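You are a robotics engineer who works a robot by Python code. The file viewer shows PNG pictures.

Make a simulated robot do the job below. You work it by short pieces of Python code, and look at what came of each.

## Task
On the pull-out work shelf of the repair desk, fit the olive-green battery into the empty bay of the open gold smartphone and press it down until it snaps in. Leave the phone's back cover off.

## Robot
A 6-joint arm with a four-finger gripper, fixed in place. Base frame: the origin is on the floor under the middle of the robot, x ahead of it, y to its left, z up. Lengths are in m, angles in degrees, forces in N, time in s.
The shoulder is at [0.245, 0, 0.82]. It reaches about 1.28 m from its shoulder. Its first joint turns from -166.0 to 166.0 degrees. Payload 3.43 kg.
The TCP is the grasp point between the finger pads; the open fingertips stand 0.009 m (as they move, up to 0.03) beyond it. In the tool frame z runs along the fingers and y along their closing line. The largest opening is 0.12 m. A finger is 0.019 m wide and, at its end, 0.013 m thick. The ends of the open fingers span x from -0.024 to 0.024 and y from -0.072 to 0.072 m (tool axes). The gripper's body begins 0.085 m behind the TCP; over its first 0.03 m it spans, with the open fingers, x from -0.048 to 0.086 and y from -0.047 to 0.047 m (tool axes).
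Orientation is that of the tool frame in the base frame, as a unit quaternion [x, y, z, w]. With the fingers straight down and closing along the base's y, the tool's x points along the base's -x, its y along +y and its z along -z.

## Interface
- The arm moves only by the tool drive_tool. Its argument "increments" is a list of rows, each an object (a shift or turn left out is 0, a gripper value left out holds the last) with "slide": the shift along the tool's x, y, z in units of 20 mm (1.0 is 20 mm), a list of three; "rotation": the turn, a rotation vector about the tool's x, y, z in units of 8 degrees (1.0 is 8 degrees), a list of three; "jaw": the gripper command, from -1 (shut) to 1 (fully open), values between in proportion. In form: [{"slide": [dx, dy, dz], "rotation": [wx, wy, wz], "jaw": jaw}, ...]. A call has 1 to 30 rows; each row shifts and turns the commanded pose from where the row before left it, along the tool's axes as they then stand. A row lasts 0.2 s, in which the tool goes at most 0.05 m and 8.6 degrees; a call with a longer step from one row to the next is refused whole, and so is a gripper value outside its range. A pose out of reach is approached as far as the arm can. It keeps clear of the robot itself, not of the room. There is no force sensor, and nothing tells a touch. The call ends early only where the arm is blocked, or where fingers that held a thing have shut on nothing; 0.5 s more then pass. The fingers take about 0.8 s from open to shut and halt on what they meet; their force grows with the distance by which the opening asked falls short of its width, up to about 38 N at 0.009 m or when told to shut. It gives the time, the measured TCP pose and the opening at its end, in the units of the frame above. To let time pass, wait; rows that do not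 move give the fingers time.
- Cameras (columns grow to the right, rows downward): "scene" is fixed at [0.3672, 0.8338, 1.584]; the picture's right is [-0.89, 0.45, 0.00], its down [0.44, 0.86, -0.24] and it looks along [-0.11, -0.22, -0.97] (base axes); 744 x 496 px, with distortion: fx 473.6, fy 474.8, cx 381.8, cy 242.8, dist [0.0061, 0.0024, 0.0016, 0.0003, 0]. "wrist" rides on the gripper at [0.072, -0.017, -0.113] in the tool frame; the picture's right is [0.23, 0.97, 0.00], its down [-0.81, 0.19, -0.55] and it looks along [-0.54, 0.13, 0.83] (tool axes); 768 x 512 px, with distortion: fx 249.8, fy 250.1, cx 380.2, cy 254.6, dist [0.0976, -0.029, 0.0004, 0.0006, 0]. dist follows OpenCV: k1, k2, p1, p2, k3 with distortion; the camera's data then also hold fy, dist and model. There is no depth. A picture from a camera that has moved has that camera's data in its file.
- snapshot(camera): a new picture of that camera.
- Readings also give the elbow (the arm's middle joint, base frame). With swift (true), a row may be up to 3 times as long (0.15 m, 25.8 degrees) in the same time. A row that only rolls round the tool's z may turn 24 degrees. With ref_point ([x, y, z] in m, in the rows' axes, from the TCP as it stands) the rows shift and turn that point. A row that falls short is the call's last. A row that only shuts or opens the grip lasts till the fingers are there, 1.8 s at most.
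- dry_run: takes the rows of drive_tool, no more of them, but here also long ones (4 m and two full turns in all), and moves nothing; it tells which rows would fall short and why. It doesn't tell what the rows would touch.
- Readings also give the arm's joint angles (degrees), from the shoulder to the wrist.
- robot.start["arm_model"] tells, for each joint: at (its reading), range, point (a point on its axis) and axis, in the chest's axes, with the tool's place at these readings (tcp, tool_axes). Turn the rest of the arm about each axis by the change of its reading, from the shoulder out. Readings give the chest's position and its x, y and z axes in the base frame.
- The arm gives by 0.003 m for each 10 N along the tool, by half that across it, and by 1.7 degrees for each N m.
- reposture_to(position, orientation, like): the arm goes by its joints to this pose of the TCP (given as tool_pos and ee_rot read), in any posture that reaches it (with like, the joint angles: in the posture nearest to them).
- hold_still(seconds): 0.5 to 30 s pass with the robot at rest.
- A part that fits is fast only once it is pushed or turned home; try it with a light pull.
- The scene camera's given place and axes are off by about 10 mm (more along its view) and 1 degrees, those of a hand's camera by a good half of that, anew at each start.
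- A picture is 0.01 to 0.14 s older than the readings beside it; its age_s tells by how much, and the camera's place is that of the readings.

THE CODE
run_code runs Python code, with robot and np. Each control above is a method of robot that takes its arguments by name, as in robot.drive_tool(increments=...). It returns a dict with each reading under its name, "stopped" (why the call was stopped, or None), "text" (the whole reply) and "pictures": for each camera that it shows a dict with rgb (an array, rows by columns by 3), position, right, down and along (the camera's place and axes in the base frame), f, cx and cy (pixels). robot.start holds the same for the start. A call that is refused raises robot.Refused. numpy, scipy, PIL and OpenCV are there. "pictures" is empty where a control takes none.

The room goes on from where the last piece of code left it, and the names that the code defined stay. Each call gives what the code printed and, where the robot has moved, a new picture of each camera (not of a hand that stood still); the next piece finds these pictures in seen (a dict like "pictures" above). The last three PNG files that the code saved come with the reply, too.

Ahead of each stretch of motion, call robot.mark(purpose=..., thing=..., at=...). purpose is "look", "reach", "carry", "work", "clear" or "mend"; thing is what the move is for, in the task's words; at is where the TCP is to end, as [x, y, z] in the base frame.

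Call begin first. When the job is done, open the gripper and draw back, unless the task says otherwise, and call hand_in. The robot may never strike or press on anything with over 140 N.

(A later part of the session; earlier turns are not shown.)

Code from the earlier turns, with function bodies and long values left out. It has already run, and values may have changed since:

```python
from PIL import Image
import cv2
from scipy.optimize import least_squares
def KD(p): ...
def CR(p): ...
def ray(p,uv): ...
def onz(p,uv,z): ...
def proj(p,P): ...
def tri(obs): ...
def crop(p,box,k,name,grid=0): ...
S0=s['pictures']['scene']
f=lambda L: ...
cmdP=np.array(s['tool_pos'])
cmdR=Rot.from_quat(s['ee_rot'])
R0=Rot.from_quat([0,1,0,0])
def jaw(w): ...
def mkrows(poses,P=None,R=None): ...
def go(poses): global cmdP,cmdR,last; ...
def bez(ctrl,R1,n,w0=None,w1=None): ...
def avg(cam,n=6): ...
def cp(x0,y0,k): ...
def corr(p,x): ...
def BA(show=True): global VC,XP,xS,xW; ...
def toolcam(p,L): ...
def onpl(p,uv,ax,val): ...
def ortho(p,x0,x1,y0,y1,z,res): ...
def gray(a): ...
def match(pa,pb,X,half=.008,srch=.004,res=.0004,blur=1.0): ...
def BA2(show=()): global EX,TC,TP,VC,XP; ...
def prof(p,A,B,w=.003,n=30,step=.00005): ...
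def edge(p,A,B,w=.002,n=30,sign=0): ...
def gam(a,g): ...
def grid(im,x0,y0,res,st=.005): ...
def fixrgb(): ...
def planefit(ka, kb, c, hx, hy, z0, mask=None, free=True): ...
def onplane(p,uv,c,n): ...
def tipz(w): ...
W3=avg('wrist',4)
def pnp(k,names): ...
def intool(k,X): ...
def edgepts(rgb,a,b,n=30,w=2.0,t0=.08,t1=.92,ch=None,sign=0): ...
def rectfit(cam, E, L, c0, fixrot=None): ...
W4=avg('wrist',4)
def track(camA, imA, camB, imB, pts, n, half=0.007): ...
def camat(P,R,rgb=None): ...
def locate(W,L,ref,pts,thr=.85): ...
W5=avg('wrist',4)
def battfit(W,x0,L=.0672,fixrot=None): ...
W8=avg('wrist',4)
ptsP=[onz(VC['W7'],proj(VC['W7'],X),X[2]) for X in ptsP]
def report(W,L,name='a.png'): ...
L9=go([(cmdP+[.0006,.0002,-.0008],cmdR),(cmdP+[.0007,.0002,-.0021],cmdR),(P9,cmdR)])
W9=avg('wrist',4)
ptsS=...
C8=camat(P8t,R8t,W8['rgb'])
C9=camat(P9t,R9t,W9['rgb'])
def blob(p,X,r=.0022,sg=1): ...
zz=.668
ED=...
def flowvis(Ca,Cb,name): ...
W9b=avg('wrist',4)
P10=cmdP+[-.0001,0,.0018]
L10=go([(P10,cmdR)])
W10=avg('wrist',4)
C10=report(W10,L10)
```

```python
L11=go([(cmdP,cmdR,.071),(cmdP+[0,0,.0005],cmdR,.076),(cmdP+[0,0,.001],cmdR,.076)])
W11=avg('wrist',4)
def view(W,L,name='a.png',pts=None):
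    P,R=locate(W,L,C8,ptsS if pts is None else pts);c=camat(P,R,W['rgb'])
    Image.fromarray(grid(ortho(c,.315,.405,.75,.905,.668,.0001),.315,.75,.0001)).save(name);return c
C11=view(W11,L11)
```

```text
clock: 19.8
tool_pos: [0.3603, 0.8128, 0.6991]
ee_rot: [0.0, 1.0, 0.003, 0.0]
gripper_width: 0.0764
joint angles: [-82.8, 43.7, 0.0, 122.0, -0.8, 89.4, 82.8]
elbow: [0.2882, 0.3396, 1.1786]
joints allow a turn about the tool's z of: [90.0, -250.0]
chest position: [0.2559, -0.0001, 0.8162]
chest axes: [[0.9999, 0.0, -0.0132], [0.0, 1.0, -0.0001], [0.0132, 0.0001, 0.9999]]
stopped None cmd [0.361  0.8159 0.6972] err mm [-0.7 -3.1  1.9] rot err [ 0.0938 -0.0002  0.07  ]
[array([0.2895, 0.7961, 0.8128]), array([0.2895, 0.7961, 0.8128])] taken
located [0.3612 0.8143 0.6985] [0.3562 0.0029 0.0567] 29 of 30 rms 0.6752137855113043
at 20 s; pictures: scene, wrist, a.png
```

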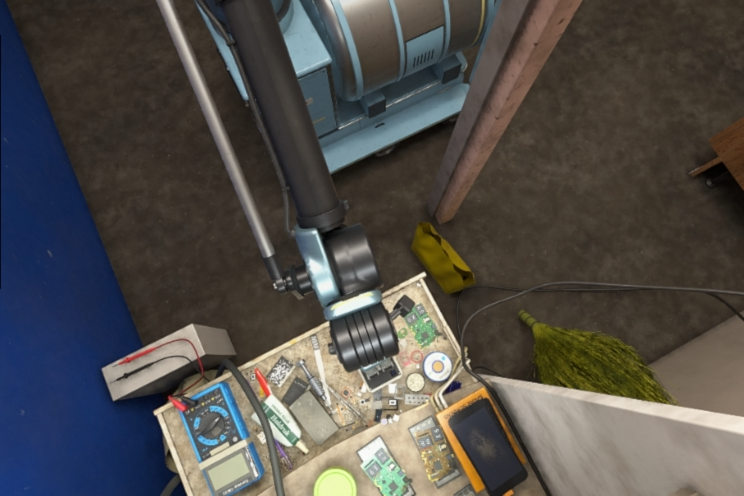

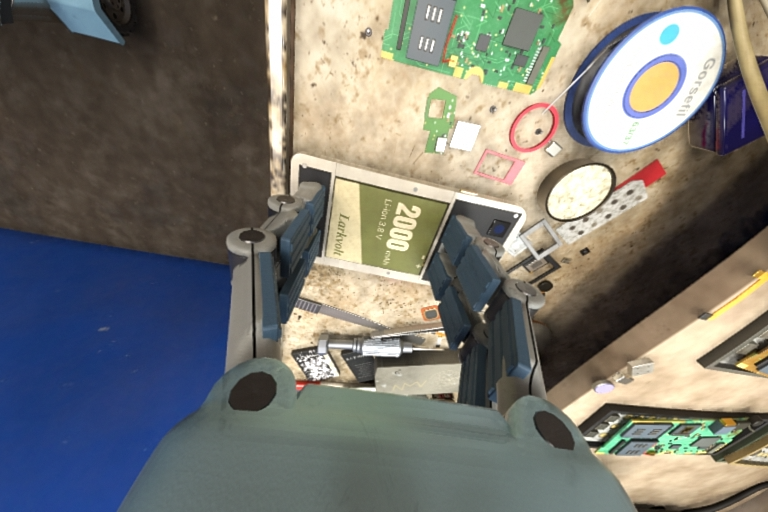

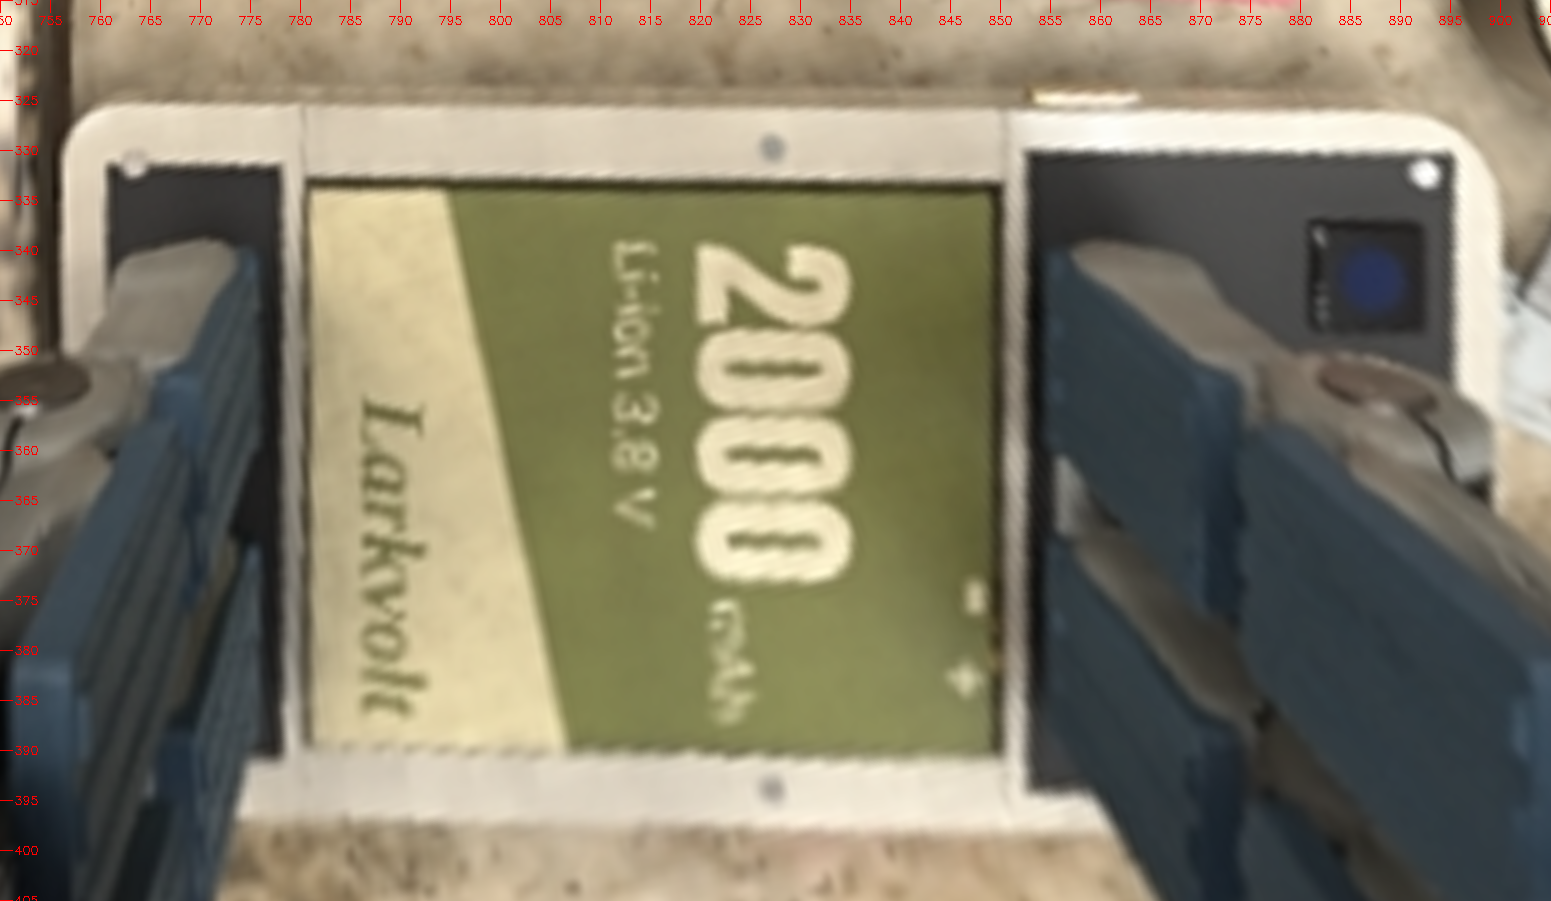

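```python
TXT=np.array([(.017,.012,.024),(.007,.012,.024),(-.002,.012,.024),(-.01,.012,.024),(-.019,.008,.024),(.017,.001,.024),(.003,.001,.024),(.002,-.025,.024),(-.009,-.025,.024),(-.019,-.025,.024)])
def battpose(C,z0=.67,use=None,half=.004):
    # label marks as seen in the grip (W5), found again in picture C
    pts=TXT if use is None else TXT[use]
    P=np.array([.3607,.8147,z0+.024]);ref=camat(P,R0,W5['rgb']);X=P+R0.apply(pts)
    m=track(ref,ref['rgb'],C,C['rgb'],X,np.array([0,0,1.]),half=half);ok=m[:,2]>.85
    o=least_squares(lambda x:(proj(C,X[ok]+x)-m[ok,:2]).ravel(),np.zeros(3),x_scale=.001)
    ap=onz(C,m[:,:2],.668)[:,:2]
    sc=[onz(C,blob(C,np.array([x,.8272,.668]),sg=-1),.668)[:2] for x in(.3298,.3938)]
    print('top z',round(z0+o.x[2],5),'xy',1000*o.x[:2],ok.sum(),'screws',1000*np.ravel(sc));
    return 1000*(ap-sc[0]),ok
rel11,ok11=battpose(C11);print(rel11.T)
Pp=np.array([.361,.8159,.699])
robot.mark(purpose='work',thing='olive-green battery',at=[.361,.815,.698])
ps=[(Pp+[0,0,dz],cmdR,w) for dz,w in[(.002,.076),(.006,.066),(.008,.048),(.008,.030),(.006,.030),(.003,.030),(.001,.030),(-.001,.030),(-.003,.030),(-.005,.030)]]
L12=go(ps)
W12=avg('wrist',4);C12=view(W12,L12,pts=[X for X in ptsS if X[0]<.36 or X[1]>.92])
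rel,ok=battpose(C12);print(np.c_[rel-rel11,ok].T)
```

```text
top z 0.66872 xy [0.3397 0.1575] 10 screws [329.8527 827.182  393.8814 827.1891]
[[ 14.6661  24.7622  33.8431  41.96    51.1092  14.515   28.5663  29.2198
   40.1068  50.0247]
 [ -0.2088   0.6598  -0.4206  -0.0334  -4.0884 -11.4423 -11.502  -37.3268
  -37.395  -37.3453]]
clock: 22.6
tool_pos: [0.3602, 0.8146, 0.7009]
ee_rot: [-0.001, 1.0, 0.007, 0.0]
gripper_width: 0.0304
joint angles: [-82.8, 43.5, 0.0, 121.9, -0.7, 89.1, 82.8]
elbow: [0.2866, 0.3434, 1.1814]
joints allow a turn about the tool's z of: [90.0, -250.0]
chest position: [0.2558, -0.0003, 0.8162]
chest axes: [[0.9999, 0.0, -0.0131], [0.0, 1.0, 0.0002], [0.0131, -0.0002, 0.9999]]
stopped None cmd [0.361  0.8159 0.694 ] err mm [-0.8 -1.3  6.9] rot err [ 0.5521 -0.0007  0.1846]
[array([0.2885, 0.7961, 0.8132]), array([0.2885, 0.7961, 0.8132])] taken
located [0.3607 0.8144 0.6998] [0.7543 0.0281 0.0408] 18 of 18 rms 0.343667515486758
top z 0.66843 xy [-0.0432 -0.2802] 4 screws [329.7846 826.579  393.7666 826.8643]
[[-0.6309 -0.6612 -0.7616 -0.8256 -1.0165 -0.5158 -0.5834  4.8453  2.4964
   0.2374]
 [ 0.252  -1.0461  0.5851 -0.0394  0.1144  0.4628  0.3809 -4.1454  4.0693
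  -4.9987]
 [ 1.      1.      1.      1.      0.      0.      0.      0.      0.
   0.    ]]
at 23 s; pictures: scene, wrist, a.png
```

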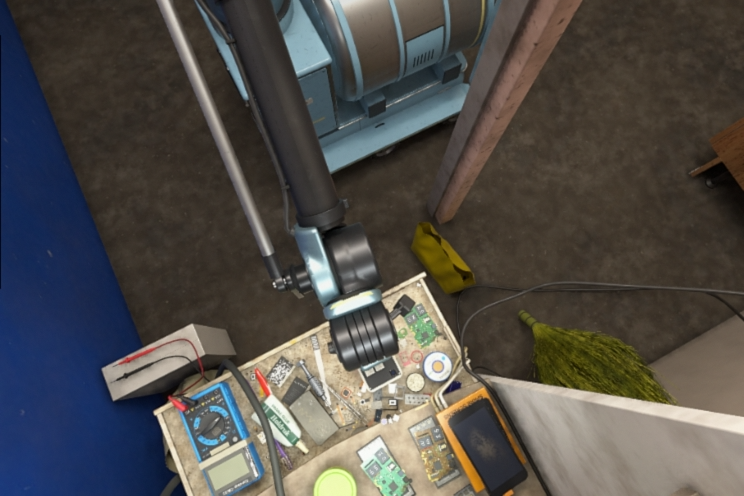

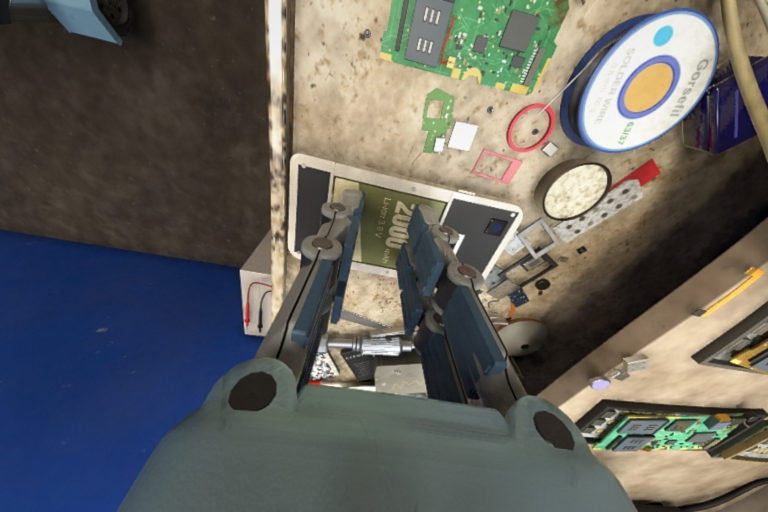

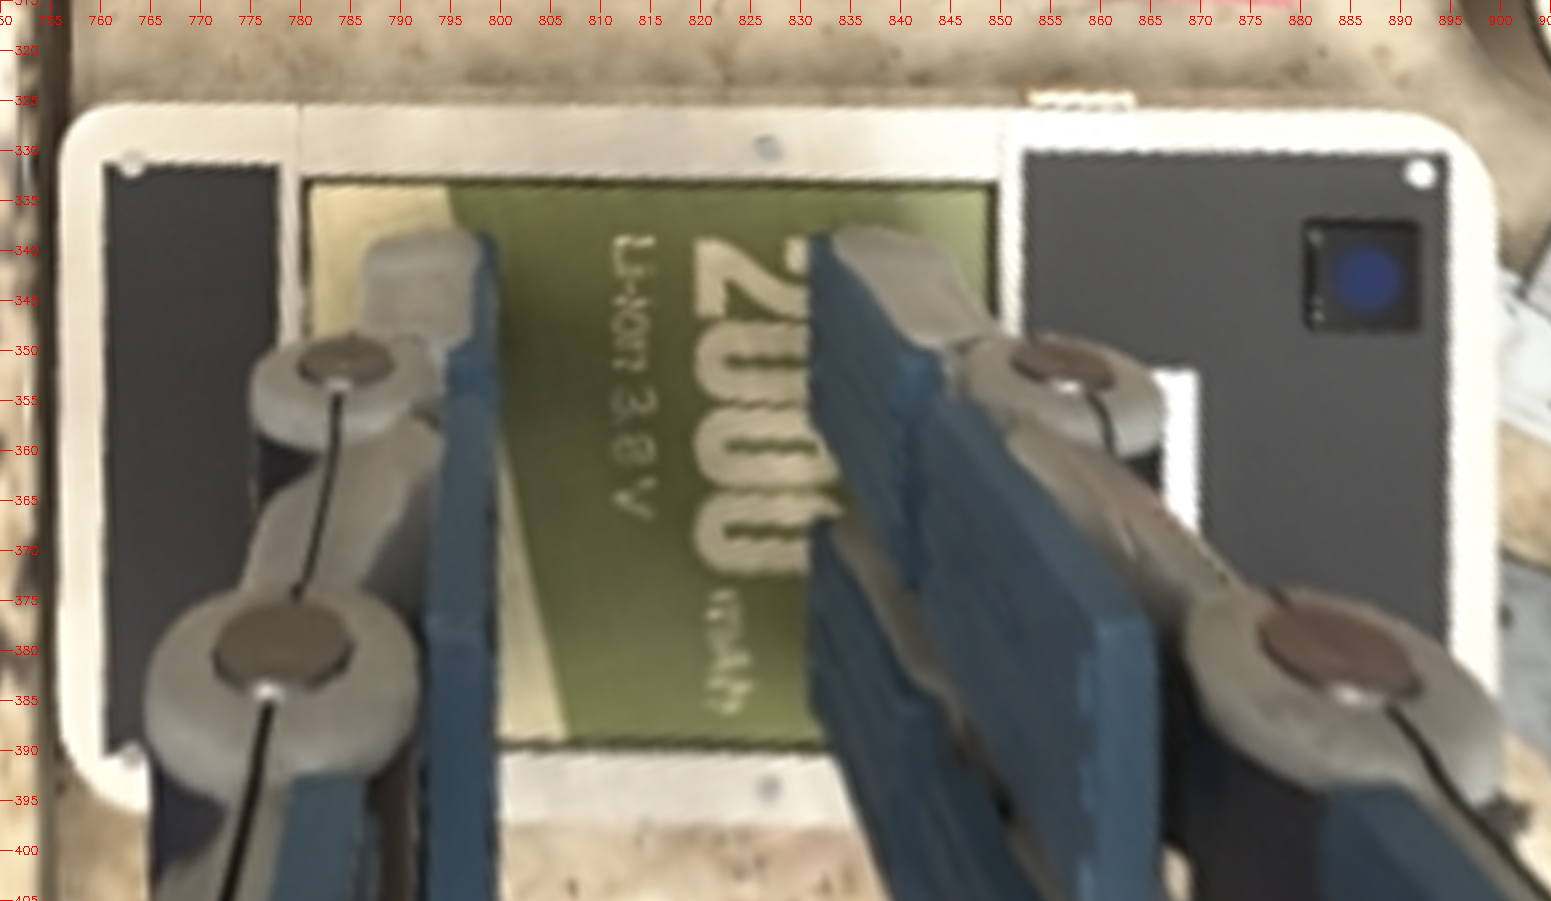

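```python
rel12=rel
L13=go([(Pp+[0,0,dz],cmdR) for dz in(-.0065,-.008)])
ptsQ=[X for X in ptsS if X[0]<.36 or X[1]>.92]
W13=avg('wrist',4);C13=view(W13,L13,pts=ptsQ)
rel,ok=battpose(C13);print(np.c_[rel-rel11,ok].T)
```

```text
clock: 23.2
tool_pos: [0.3601, 0.8147, 0.7008]
ee_rot: [-0.001, 1.0, 0.007, 0.0]
gripper_width: 0.0302
joint angles: [-82.8, 43.6, 0.0, 121.9, -0.6, 89.2, 82.8]
elbow: [0.2865, 0.3435, 1.1802]
joints allow a turn about the tool's z of: [90.0, -250.0]
chest position: [0.2557, -0.0005, 0.8162]
chest axes: [[0.9999, 0.0, -0.0129], [0.0, 1.0, 0.0005], [0.0129, -0.0005, 0.9999]]
stopped None cmd [0.361  0.8159 0.691 ] err mm [-0.9 -1.2  9.8] rot err [ 0.5521 -0.0007  0.1846]
[array([0.2887, 0.7961, 0.8132]), array([0.2887, 0.7961, 0.8132])] taken
located [0.3606 0.8147 0.6998] [ 0.7173  0.0065 -0.0079] 18 of 18 rms 0.33794601672165114
top z 0.66801 xy [ 0.0142 -0.3115] 6 screws [329.6011 826.5717 393.6737 826.6925]
[[-0.5367 -0.5918 -0.6871 -0.7778 -1.0085 -0.4247 -0.5682  4.9212  2.3274
   0.2578]
 [ 0.0829 -1.0839  0.4039 -0.1751  0.0164  0.3686  0.2633 -3.5086  4.8088
  -4.4241]
 [ 1.      1.      1.      1.      0.      1.      1.      0.      0.
   0.    ]]
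at 23 s; pictures: scene, wrist, a.png
```

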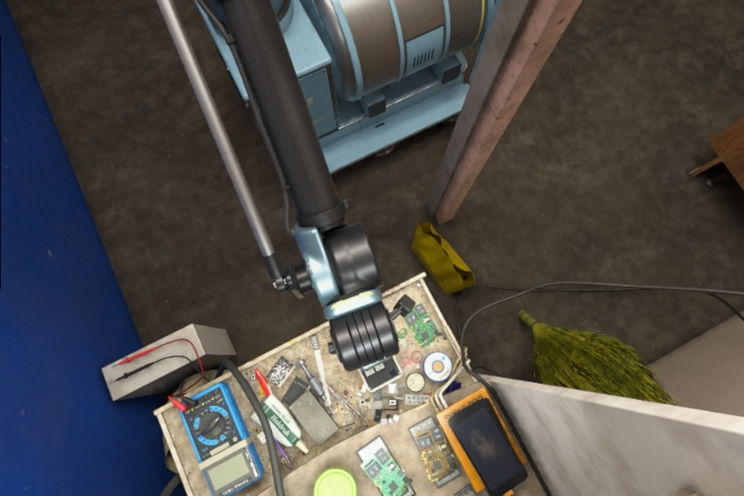

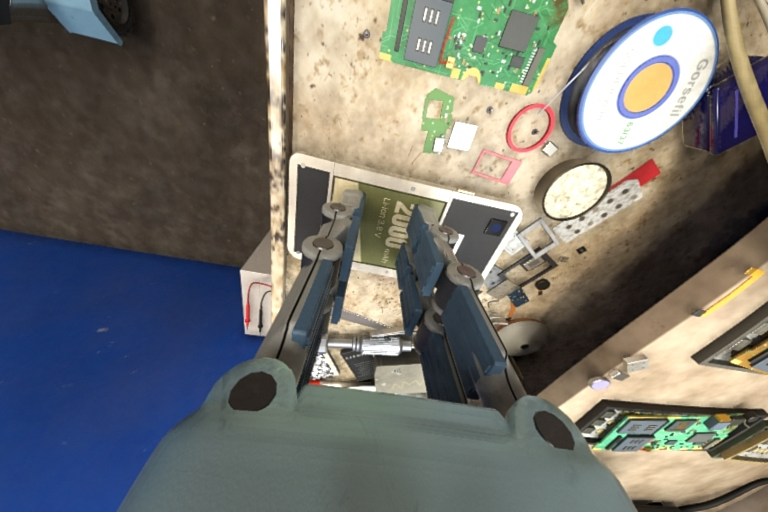

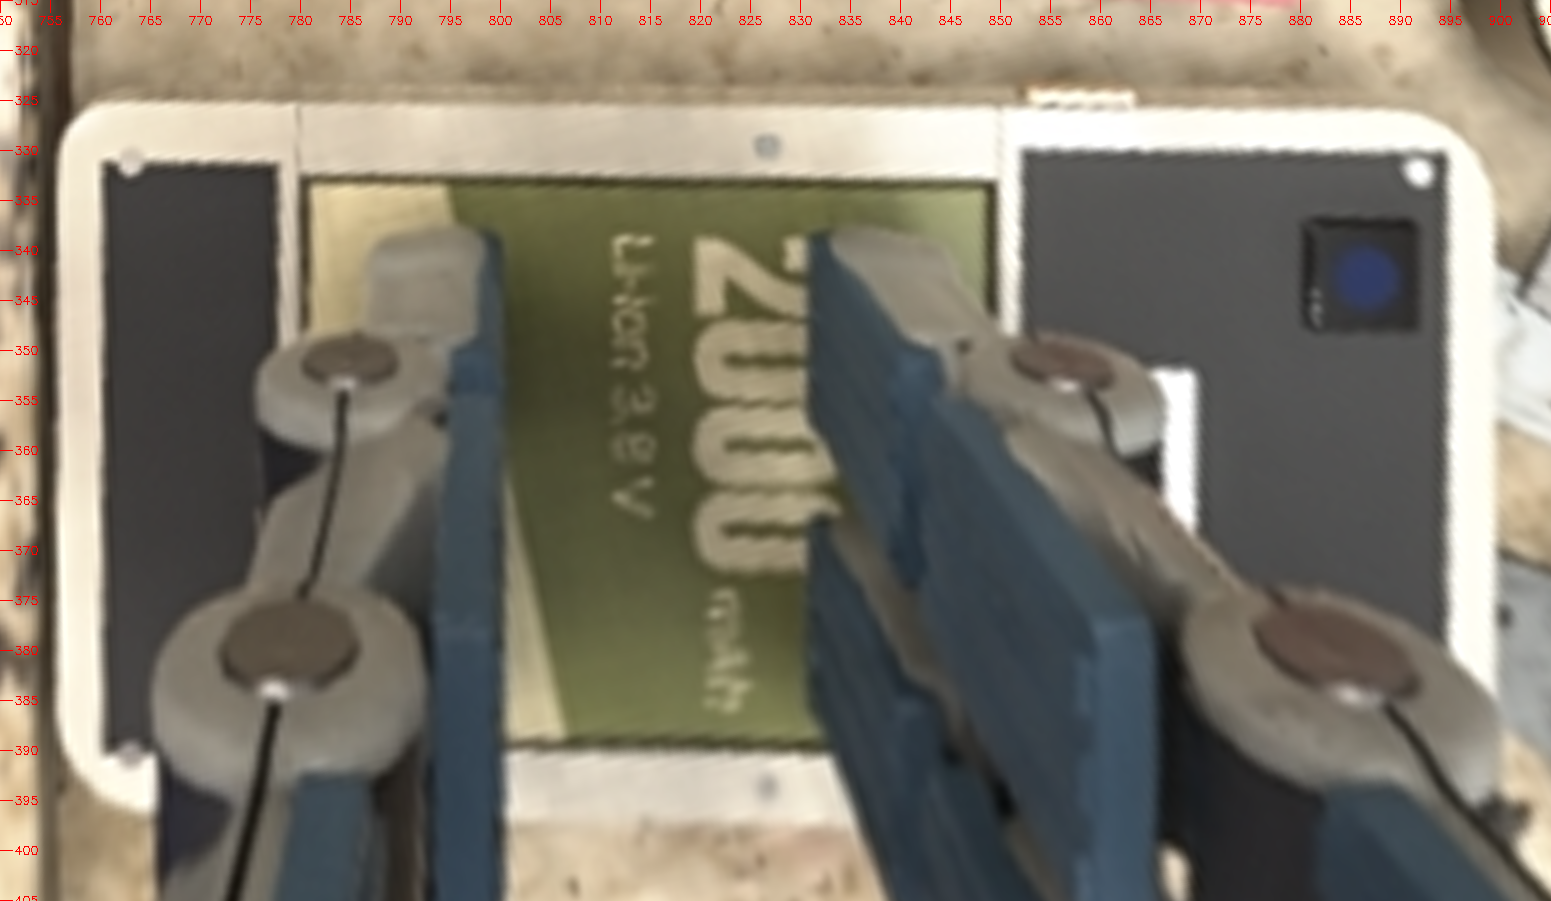

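```python
robot.mark(purpose='clear',thing='olive-green battery',at=[.361,.816,.712])
L14=go([(Pp+[0,0,dz],cmdR,w) for dz,w in[(-.003,None),(.003,None),(.008,None),(.011,.06),(.012,.09),(.013,.12)]])
W14=avg('wrist',4);C14=view(W14,L14,pts=[X for X in ptsS if X[0]<.33 or X[1]<.86])
rel,ok=battpose(C14);print(np.c_[rel-rel11,ok].T)
Image.fromarray(np.hstack([ortho(c,.322,.402,.775,.857,.668,.00011) for c in(C11,C14)])).save('b.png')
```

```text
clock: 24.8
tool_pos: [0.3606, 0.8158, 0.7124]
ee_rot: [0.0, 1.0, 0.002, -0.002]
gripper_width: 0.1196
joint angles: [-82.8, 42.9, 0.0, 120.4, -0.6, 89.6, 82.7]
elbow: [0.2867, 0.3369, 1.1868]
joints allow a turn about the tool's z of: [90.0, -250.0]
chest position: [0.256, -0.0001, 0.8161]
chest axes: [[0.9999, 0.0, -0.0133], [0.0, 1.0, -0.0001], [0.0133, 0.0001, 0.9999]]
stopped None cmd [0.361  0.8159 0.712 ] err mm [-0.4 -0.1  0.4] rot err [-0.0207  0.229   0.0705]
[array([0.2891, 0.7965, 0.8266]), array([0.2891, 0.7965, 0.8266])] taken
located [0.3605 0.8149 0.713 ] [0.3236 0.1639 0.0852] 24 of 26 rms 1.4589557296731979
top z 0.66694 xy [0.4706 0.078 ] 10 screws [329.7846 826.5809 393.7627 826.6486]
[[-0.5672 -0.5976 -0.692  -0.7681 -1.0147 -0.5777 -0.5402 -0.6764 -0.7922
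  -0.8458]
 [ 0.1808 -0.1363  0.2728  0.2681  0.0461  0.3474  0.2997  0.6218  0.5412
   0.6346]
 [ 1.      1.      1.      1.      1.      1.      1.      1.      1.
   1.    ]]
at 25 s; pictures: scene, wrist, a.png, b.png
```

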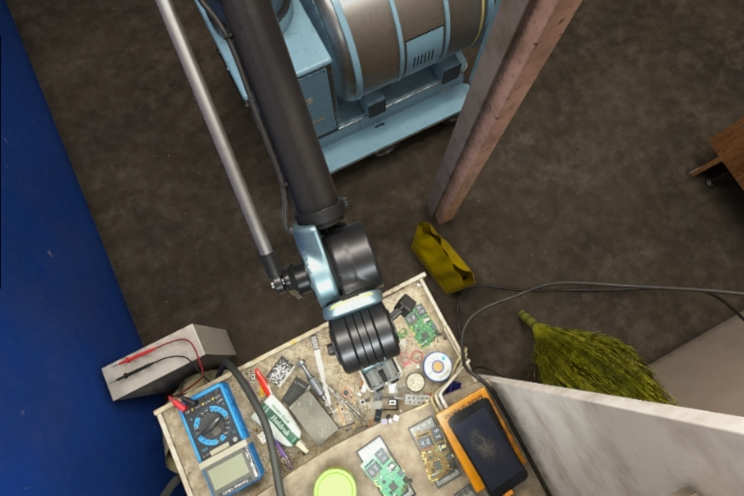

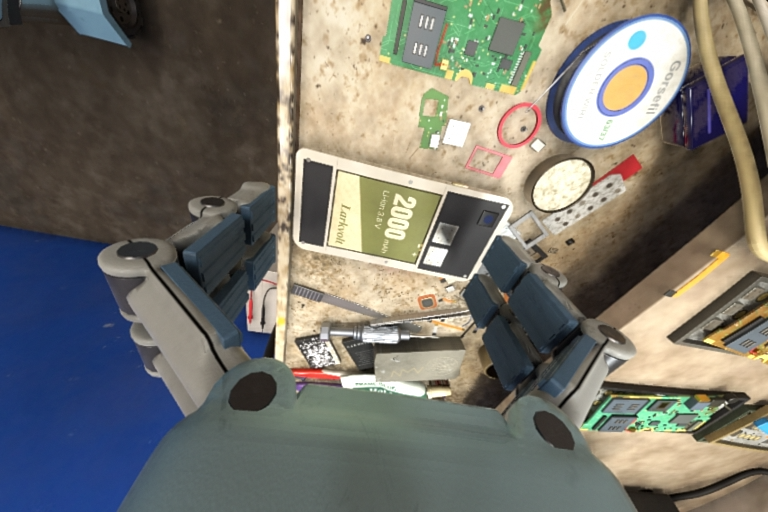

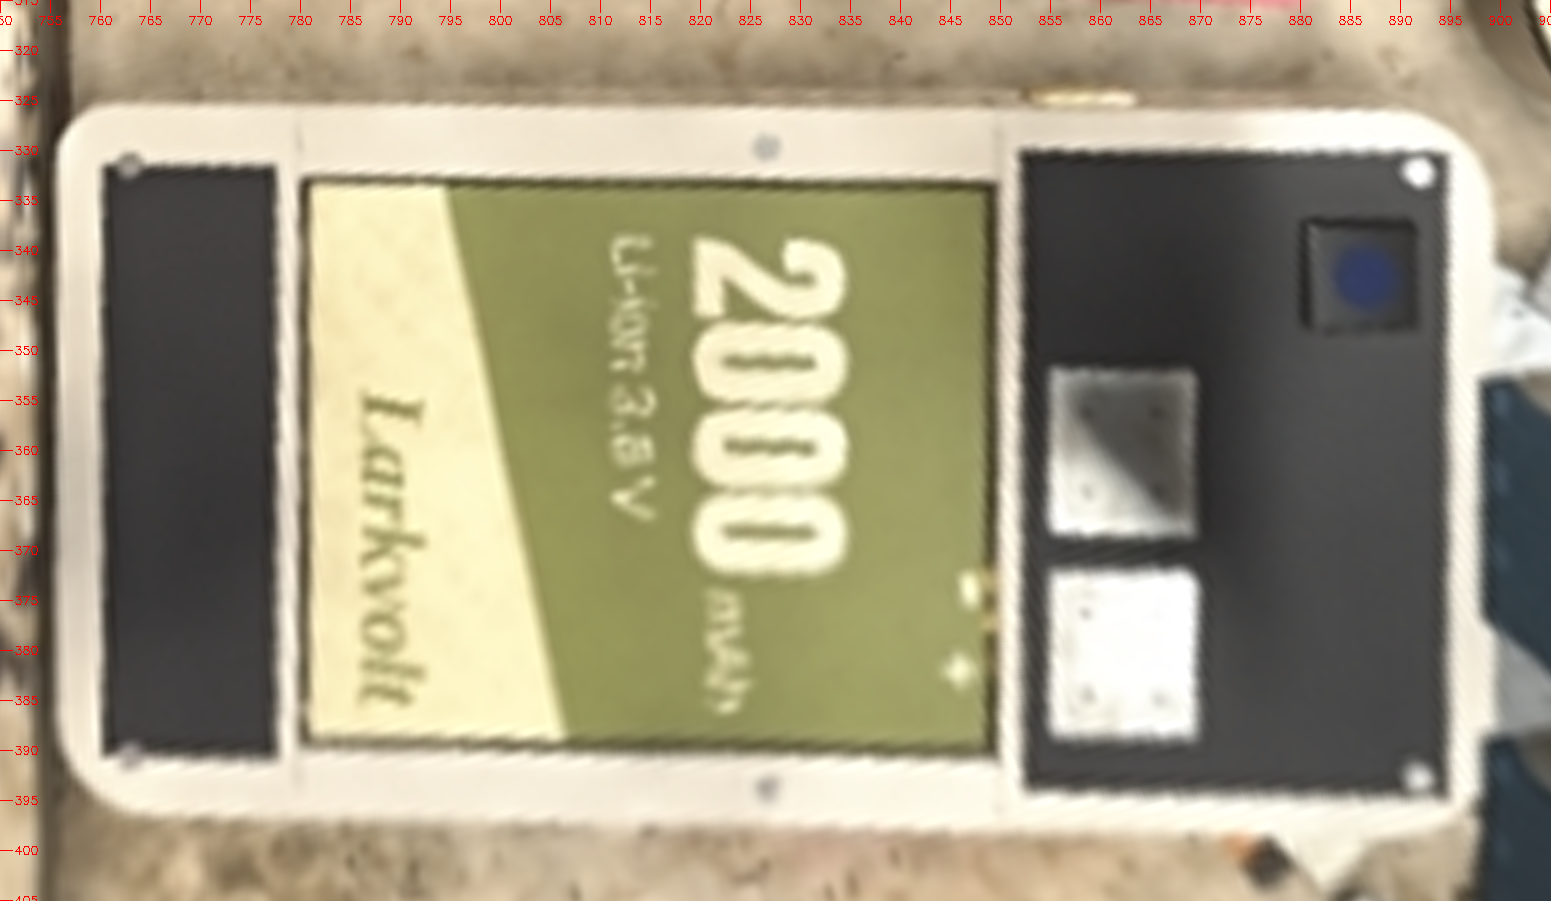

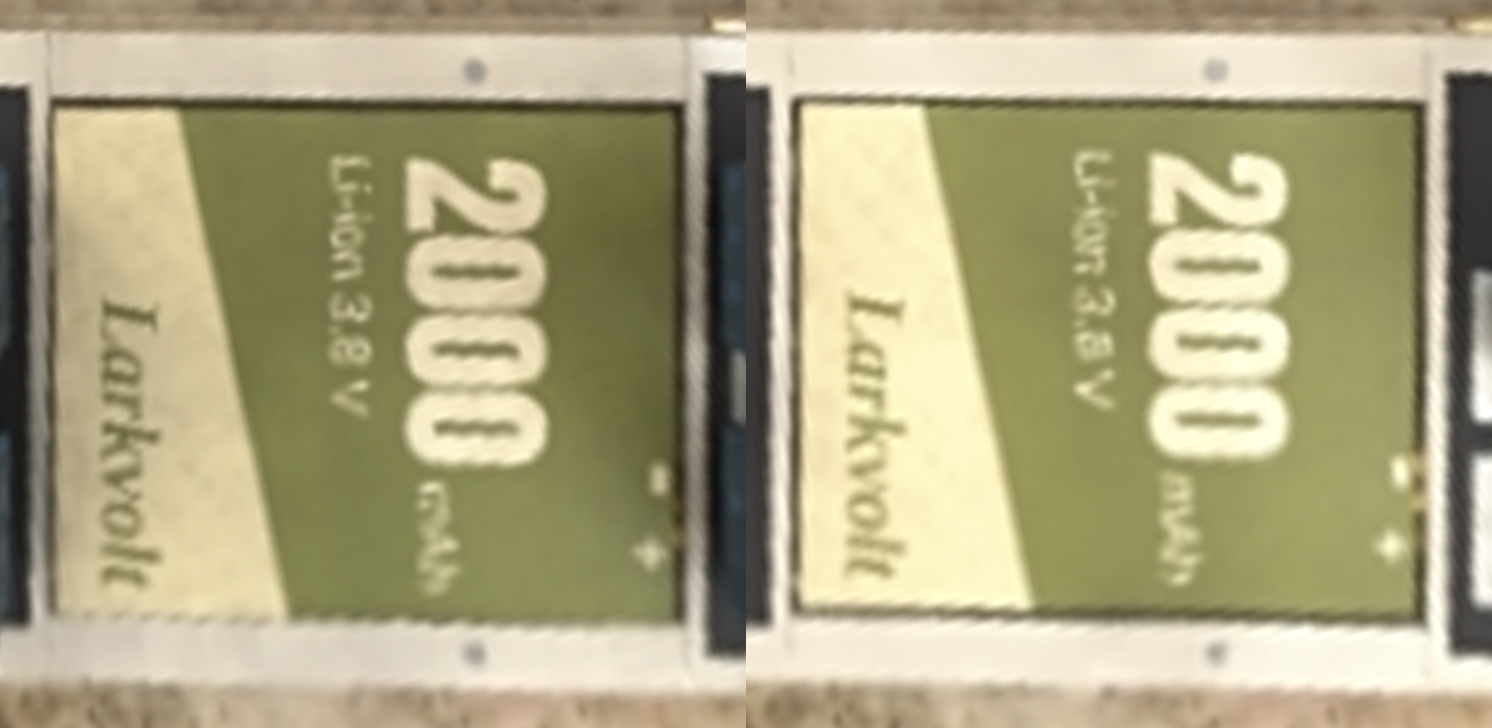

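```python
robot.mark(purpose='clear',thing='gold smartphone',at=[.37,.71,.85])
L15=go(bez([(.361,.812,.80),(.37,.71,.85)],cmdR,8))
Sf=avg('scene',2)
Image.fromarray(np.vstack([np.array(Image.fromarray(p['rgb']).crop((150,265,540,496)).resize((1170,693),Image.BICUBIC)) for p in(S0,Sf)])).save('a.png')
```

```text
clock: 26.8
tool_pos: [0.3699, 0.7088, 0.8513]
ee_rot: [0.001, 1.0, 0.004, -0.001]
gripper_width: 0.1196
joint angles: [-81.1, 24.8, 0.0, 113.0, -0.5, 89.5, 81.1]
elbow: [0.2771, 0.2075, 1.2742]
joints allow a turn about the tool's z of: [90.0, -250.0]
chest position: [0.2559, -0.0001, 0.8162]
chest axes: [[0.9999, 0.0, -0.0132], [0.0, 1.0, -0.0001], [0.0132, 0.0001, 0.9999]]
stopped None cmd [0.37 0.71 0.85] err mm [-0.1 -1.2  1.3] rot err [ 0.2084  0.1146 -0.0443]
[array([0.3672, 0.8338, 1.584 ]), array([0.3672, 0.8338, 1.584 ])] taken
at 27 s; pictures: scene, wrist, a.png
```

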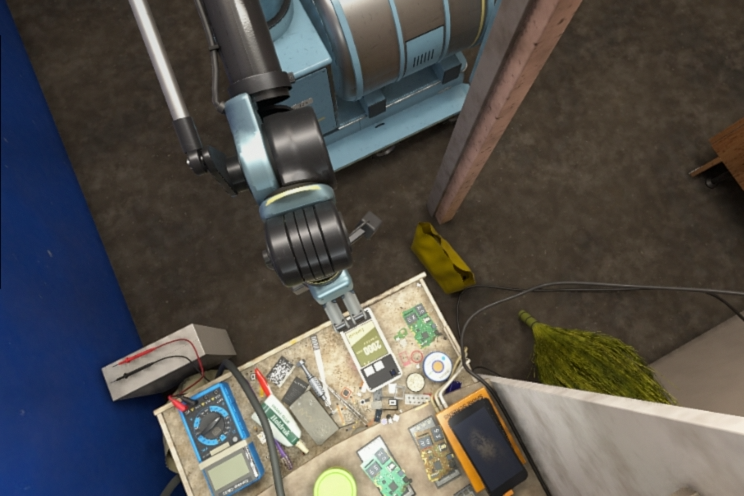

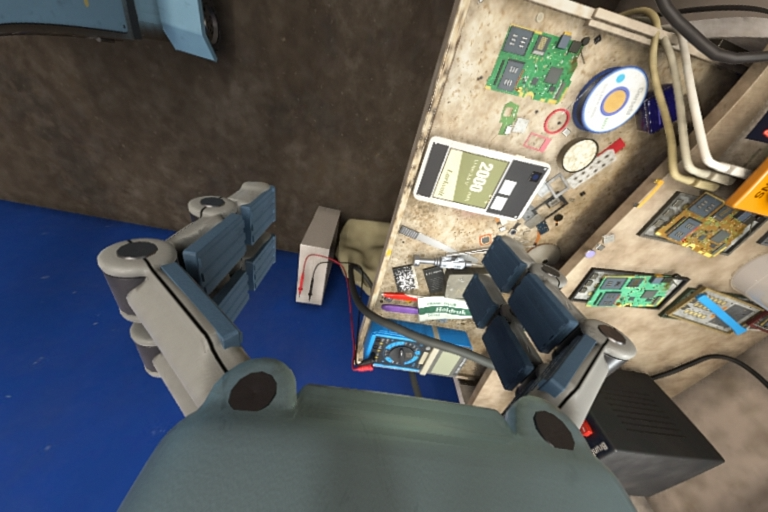

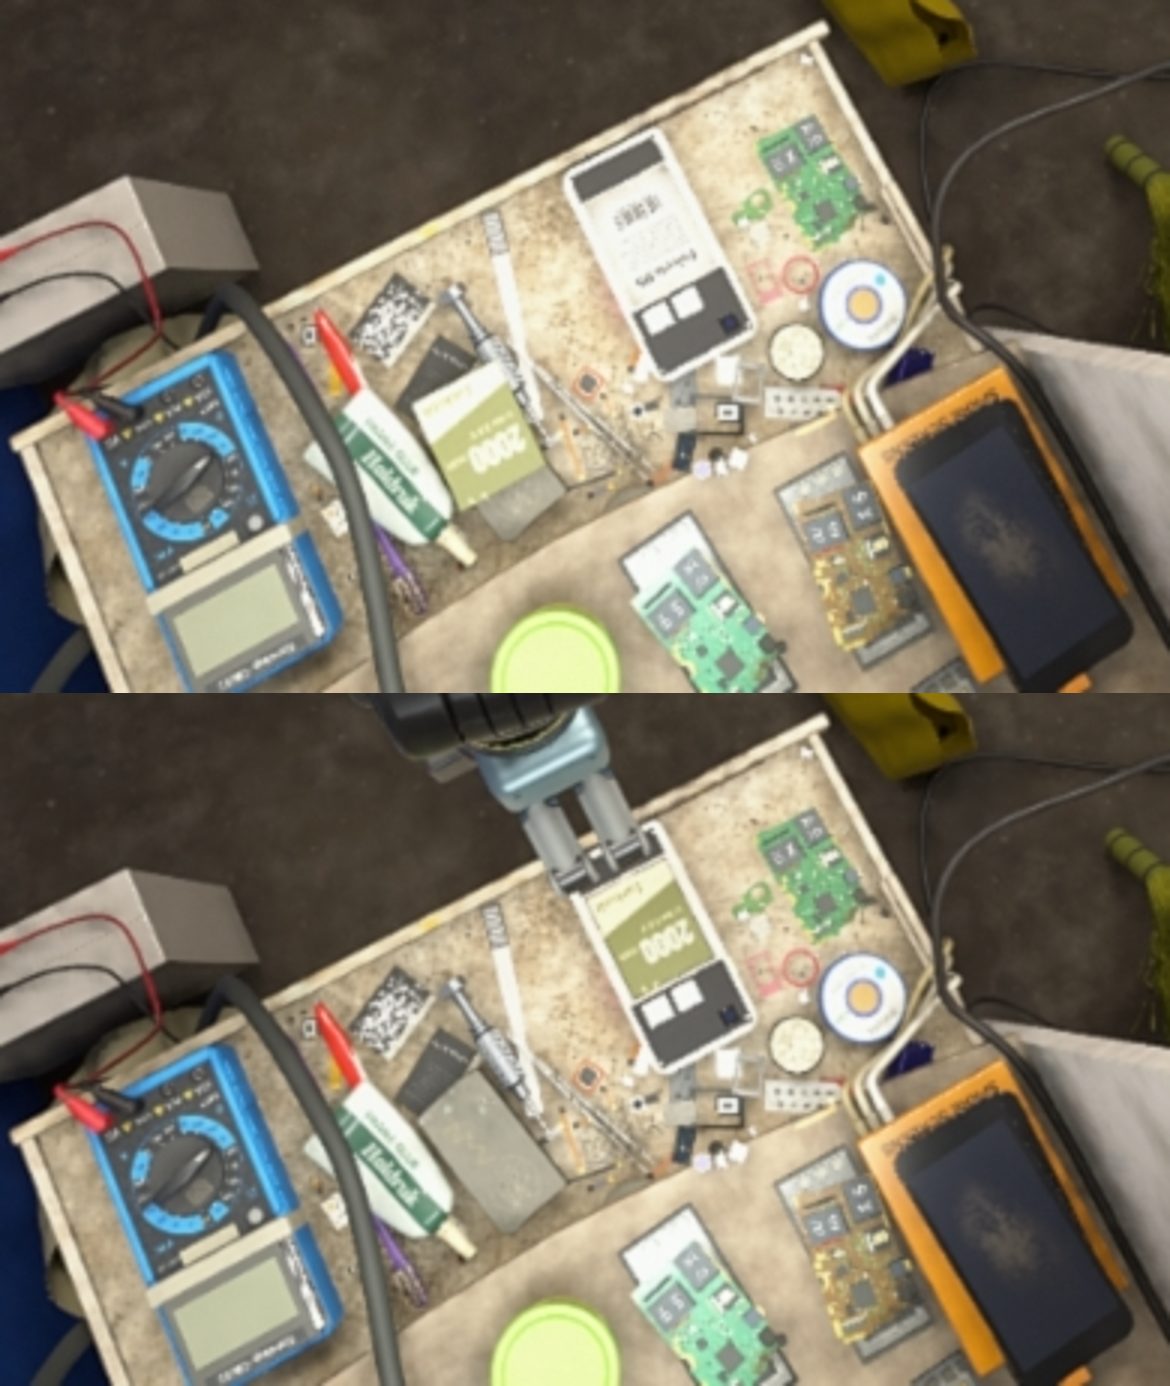

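Request:
hand_in()

```text
Handed in.
```

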